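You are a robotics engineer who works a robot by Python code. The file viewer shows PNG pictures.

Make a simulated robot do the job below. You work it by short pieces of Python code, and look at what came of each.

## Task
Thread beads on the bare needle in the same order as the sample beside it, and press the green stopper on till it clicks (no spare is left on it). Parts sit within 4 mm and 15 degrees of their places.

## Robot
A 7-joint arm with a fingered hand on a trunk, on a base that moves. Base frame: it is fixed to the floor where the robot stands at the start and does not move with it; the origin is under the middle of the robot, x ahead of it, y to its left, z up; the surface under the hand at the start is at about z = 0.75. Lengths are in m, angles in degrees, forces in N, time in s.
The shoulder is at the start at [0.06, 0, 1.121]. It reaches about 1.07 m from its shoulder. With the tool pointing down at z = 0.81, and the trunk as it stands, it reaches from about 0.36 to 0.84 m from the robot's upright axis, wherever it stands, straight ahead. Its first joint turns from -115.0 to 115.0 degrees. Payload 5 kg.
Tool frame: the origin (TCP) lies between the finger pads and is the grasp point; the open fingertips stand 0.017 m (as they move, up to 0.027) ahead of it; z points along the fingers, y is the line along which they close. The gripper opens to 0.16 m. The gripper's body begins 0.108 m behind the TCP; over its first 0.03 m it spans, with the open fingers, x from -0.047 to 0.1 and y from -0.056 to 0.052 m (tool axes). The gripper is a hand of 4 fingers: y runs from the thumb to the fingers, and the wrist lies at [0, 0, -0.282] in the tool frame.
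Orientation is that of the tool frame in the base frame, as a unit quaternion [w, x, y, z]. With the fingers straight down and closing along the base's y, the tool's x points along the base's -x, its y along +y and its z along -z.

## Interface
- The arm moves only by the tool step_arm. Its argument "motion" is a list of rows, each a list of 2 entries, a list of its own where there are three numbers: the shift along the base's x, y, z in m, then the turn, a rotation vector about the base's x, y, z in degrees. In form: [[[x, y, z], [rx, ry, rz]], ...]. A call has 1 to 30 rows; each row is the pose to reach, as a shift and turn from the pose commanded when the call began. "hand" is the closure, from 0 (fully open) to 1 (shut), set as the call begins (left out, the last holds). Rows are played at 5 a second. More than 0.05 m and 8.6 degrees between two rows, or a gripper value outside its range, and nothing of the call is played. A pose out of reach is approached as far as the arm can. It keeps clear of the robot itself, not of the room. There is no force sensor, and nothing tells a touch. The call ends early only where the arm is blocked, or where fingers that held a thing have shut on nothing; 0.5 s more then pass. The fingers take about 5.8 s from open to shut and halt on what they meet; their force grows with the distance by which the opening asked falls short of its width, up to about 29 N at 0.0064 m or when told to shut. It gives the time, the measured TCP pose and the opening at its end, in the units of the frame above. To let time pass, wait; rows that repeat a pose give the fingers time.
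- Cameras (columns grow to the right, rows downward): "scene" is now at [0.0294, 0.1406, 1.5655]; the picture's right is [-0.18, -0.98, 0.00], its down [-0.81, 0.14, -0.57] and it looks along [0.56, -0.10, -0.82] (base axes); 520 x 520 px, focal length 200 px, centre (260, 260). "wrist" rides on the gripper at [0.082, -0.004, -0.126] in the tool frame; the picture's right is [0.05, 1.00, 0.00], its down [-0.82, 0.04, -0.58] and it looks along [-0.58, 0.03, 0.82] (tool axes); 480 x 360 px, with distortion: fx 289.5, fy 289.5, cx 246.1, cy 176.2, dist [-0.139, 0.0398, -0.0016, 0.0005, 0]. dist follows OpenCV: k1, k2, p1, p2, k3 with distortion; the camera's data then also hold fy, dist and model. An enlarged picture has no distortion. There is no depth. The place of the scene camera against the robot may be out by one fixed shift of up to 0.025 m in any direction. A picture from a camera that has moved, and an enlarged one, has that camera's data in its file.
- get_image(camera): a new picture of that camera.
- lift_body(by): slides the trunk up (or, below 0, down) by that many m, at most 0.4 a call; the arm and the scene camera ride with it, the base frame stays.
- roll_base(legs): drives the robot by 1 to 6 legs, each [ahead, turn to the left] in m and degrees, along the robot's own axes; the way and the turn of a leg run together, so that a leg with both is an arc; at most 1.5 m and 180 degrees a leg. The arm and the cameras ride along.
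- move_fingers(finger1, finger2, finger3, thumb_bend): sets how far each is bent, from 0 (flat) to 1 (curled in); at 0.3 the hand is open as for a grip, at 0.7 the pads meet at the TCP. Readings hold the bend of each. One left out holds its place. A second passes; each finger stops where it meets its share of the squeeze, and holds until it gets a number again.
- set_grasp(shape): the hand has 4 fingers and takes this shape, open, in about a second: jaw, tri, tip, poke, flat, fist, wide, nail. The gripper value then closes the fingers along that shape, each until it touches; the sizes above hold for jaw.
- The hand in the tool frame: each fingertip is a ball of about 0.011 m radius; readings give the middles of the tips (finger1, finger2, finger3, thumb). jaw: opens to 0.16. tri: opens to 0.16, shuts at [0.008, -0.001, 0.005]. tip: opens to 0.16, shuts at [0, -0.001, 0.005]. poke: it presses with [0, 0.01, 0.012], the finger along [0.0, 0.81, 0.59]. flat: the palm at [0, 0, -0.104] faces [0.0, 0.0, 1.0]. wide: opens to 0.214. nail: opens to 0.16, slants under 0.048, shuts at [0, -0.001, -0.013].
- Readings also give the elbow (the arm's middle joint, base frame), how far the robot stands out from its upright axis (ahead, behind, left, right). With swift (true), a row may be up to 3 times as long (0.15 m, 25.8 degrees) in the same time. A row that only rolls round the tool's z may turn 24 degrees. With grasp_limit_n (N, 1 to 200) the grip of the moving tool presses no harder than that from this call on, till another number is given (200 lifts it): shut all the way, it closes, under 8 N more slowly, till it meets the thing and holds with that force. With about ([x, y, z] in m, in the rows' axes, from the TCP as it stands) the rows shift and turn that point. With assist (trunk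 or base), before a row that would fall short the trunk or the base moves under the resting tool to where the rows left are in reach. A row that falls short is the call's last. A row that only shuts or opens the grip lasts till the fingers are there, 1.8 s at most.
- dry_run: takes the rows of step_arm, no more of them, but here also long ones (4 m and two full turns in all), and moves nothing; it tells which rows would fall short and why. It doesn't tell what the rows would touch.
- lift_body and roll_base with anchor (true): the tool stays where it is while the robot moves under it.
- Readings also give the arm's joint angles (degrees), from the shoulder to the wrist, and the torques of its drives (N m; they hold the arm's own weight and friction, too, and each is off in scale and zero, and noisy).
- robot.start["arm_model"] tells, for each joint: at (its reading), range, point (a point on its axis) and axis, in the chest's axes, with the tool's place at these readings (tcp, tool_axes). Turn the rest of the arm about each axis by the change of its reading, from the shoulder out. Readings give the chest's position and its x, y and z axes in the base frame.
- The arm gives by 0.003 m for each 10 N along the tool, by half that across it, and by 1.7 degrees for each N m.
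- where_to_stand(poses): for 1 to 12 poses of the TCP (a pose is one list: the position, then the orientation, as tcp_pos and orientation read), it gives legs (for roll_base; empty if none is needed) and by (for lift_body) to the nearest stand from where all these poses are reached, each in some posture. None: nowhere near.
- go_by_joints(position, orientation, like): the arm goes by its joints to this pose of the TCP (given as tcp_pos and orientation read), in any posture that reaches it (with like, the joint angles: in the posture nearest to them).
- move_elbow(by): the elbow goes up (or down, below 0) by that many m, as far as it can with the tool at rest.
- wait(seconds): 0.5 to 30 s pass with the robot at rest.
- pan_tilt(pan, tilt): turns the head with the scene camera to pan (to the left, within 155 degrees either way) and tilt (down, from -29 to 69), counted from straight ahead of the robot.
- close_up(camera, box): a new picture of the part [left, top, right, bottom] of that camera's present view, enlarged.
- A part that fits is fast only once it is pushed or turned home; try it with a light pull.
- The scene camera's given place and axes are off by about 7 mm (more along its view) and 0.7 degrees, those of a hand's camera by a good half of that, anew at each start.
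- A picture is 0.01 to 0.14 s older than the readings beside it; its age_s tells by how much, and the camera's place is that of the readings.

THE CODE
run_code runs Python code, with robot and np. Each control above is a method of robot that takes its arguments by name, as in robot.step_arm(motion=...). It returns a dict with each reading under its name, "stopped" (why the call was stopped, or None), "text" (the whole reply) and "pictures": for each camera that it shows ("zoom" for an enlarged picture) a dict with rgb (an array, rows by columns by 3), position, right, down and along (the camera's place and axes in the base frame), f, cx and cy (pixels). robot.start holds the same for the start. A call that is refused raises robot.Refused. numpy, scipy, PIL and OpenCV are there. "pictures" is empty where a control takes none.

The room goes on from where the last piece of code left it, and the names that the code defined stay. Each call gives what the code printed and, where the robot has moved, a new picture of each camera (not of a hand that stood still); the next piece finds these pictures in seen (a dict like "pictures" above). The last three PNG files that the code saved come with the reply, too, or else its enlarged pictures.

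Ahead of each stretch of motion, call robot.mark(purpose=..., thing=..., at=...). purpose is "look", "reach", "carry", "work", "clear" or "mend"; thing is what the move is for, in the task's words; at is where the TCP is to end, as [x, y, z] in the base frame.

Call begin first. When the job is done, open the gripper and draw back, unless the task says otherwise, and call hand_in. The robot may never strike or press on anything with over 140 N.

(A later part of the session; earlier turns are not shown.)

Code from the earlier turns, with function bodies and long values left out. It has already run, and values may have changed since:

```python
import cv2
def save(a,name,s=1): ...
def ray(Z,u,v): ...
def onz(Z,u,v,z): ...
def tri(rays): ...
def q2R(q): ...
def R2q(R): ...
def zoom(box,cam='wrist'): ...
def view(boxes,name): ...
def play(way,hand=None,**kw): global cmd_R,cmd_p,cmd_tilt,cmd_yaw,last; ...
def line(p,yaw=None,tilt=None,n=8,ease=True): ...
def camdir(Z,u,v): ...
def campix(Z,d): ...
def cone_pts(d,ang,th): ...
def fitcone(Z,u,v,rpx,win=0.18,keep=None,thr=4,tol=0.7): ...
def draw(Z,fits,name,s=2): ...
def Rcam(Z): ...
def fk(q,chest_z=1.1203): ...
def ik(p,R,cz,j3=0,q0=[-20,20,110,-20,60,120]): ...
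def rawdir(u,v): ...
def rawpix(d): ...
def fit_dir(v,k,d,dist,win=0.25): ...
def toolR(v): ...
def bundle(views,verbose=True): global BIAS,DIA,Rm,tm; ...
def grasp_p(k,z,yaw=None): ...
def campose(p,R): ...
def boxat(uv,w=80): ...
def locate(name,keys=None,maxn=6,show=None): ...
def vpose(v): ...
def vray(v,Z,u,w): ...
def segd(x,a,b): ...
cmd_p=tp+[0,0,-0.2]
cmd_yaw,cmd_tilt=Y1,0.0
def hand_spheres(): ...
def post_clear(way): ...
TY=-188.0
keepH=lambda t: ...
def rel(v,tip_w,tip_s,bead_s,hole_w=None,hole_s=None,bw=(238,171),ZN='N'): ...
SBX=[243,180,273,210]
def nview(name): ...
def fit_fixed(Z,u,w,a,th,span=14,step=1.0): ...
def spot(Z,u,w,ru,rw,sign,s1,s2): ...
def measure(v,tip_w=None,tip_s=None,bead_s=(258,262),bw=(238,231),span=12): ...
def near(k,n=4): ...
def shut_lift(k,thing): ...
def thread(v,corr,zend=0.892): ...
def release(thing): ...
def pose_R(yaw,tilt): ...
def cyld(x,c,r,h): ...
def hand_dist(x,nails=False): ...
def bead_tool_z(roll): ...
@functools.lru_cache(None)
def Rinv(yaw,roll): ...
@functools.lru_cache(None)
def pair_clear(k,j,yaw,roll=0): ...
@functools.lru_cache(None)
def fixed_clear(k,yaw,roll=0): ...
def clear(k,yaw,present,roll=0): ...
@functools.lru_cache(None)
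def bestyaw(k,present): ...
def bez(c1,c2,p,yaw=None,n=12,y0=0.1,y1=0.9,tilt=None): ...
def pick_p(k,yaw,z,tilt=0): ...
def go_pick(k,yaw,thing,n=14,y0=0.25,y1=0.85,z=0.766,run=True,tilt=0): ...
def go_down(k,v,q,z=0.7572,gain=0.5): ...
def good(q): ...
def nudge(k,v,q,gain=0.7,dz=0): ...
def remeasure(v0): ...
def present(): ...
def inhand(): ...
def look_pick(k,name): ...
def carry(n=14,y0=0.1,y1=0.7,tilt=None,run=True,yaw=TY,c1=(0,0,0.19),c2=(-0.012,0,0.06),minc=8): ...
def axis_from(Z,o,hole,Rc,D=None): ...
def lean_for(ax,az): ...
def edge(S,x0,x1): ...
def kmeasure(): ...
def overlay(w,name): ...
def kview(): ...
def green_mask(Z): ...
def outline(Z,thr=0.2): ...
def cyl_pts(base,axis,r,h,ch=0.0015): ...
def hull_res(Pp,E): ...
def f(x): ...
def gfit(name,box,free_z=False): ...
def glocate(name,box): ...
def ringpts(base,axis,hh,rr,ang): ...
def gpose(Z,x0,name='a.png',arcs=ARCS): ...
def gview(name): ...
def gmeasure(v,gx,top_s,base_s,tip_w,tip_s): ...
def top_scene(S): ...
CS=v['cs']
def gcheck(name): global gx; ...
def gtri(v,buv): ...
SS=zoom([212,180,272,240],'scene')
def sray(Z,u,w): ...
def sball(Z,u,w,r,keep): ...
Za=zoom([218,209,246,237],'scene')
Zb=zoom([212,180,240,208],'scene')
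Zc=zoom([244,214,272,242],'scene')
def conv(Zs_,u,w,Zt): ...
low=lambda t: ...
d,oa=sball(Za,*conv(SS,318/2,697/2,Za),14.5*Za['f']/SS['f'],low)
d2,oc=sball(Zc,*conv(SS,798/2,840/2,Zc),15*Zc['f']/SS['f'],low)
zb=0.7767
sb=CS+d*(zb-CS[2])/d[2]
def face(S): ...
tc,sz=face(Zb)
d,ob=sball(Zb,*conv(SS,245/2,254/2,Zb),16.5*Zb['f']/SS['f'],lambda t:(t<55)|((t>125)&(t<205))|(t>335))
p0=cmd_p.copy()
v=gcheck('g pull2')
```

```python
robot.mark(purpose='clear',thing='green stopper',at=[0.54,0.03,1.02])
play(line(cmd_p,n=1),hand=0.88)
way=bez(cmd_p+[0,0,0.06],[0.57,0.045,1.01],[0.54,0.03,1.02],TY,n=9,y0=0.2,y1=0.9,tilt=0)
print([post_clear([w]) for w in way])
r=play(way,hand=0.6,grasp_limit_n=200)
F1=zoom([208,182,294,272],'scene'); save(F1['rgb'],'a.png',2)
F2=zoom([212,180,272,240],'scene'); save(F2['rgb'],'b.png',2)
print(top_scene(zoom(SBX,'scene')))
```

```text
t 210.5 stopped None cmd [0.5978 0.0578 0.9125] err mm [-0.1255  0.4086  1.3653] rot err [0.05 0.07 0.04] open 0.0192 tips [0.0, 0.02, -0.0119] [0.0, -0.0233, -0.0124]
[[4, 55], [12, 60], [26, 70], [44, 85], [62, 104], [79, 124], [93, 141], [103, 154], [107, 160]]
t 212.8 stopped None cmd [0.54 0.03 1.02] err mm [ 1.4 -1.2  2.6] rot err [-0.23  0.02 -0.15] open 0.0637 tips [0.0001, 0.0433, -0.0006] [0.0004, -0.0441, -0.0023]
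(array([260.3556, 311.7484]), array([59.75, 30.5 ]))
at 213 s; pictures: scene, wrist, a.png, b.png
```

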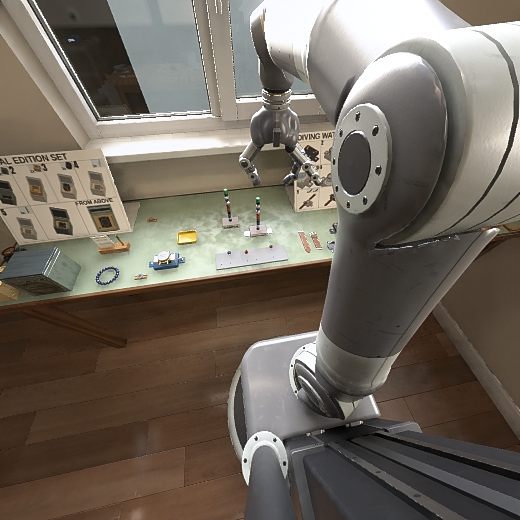

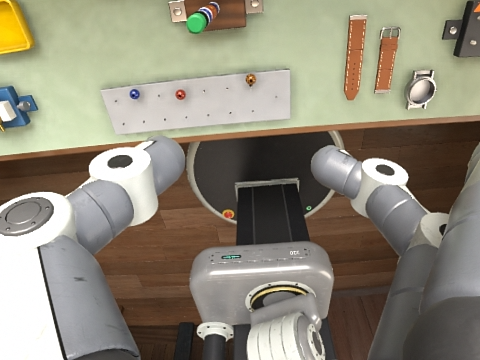

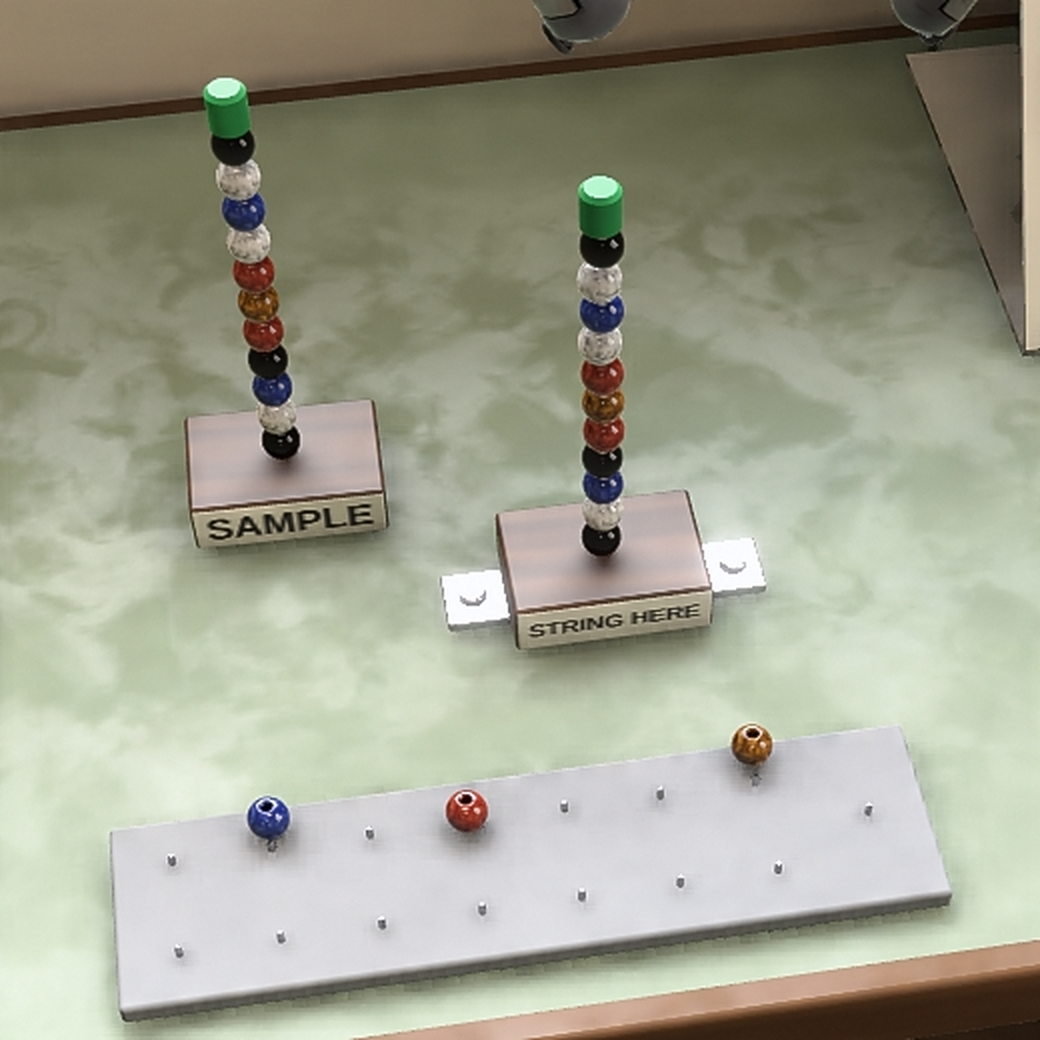

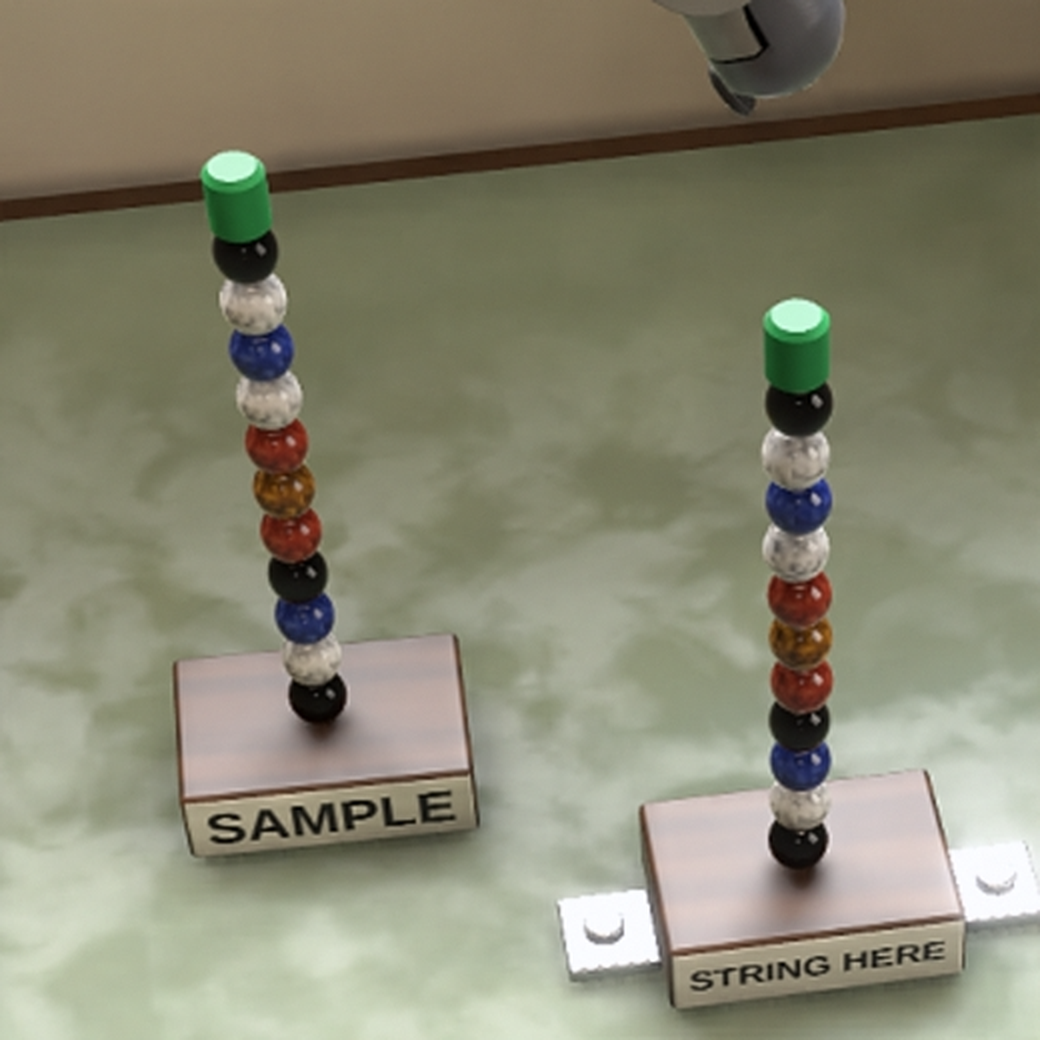

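Request:
hand_in()

```text
Handed in.
```

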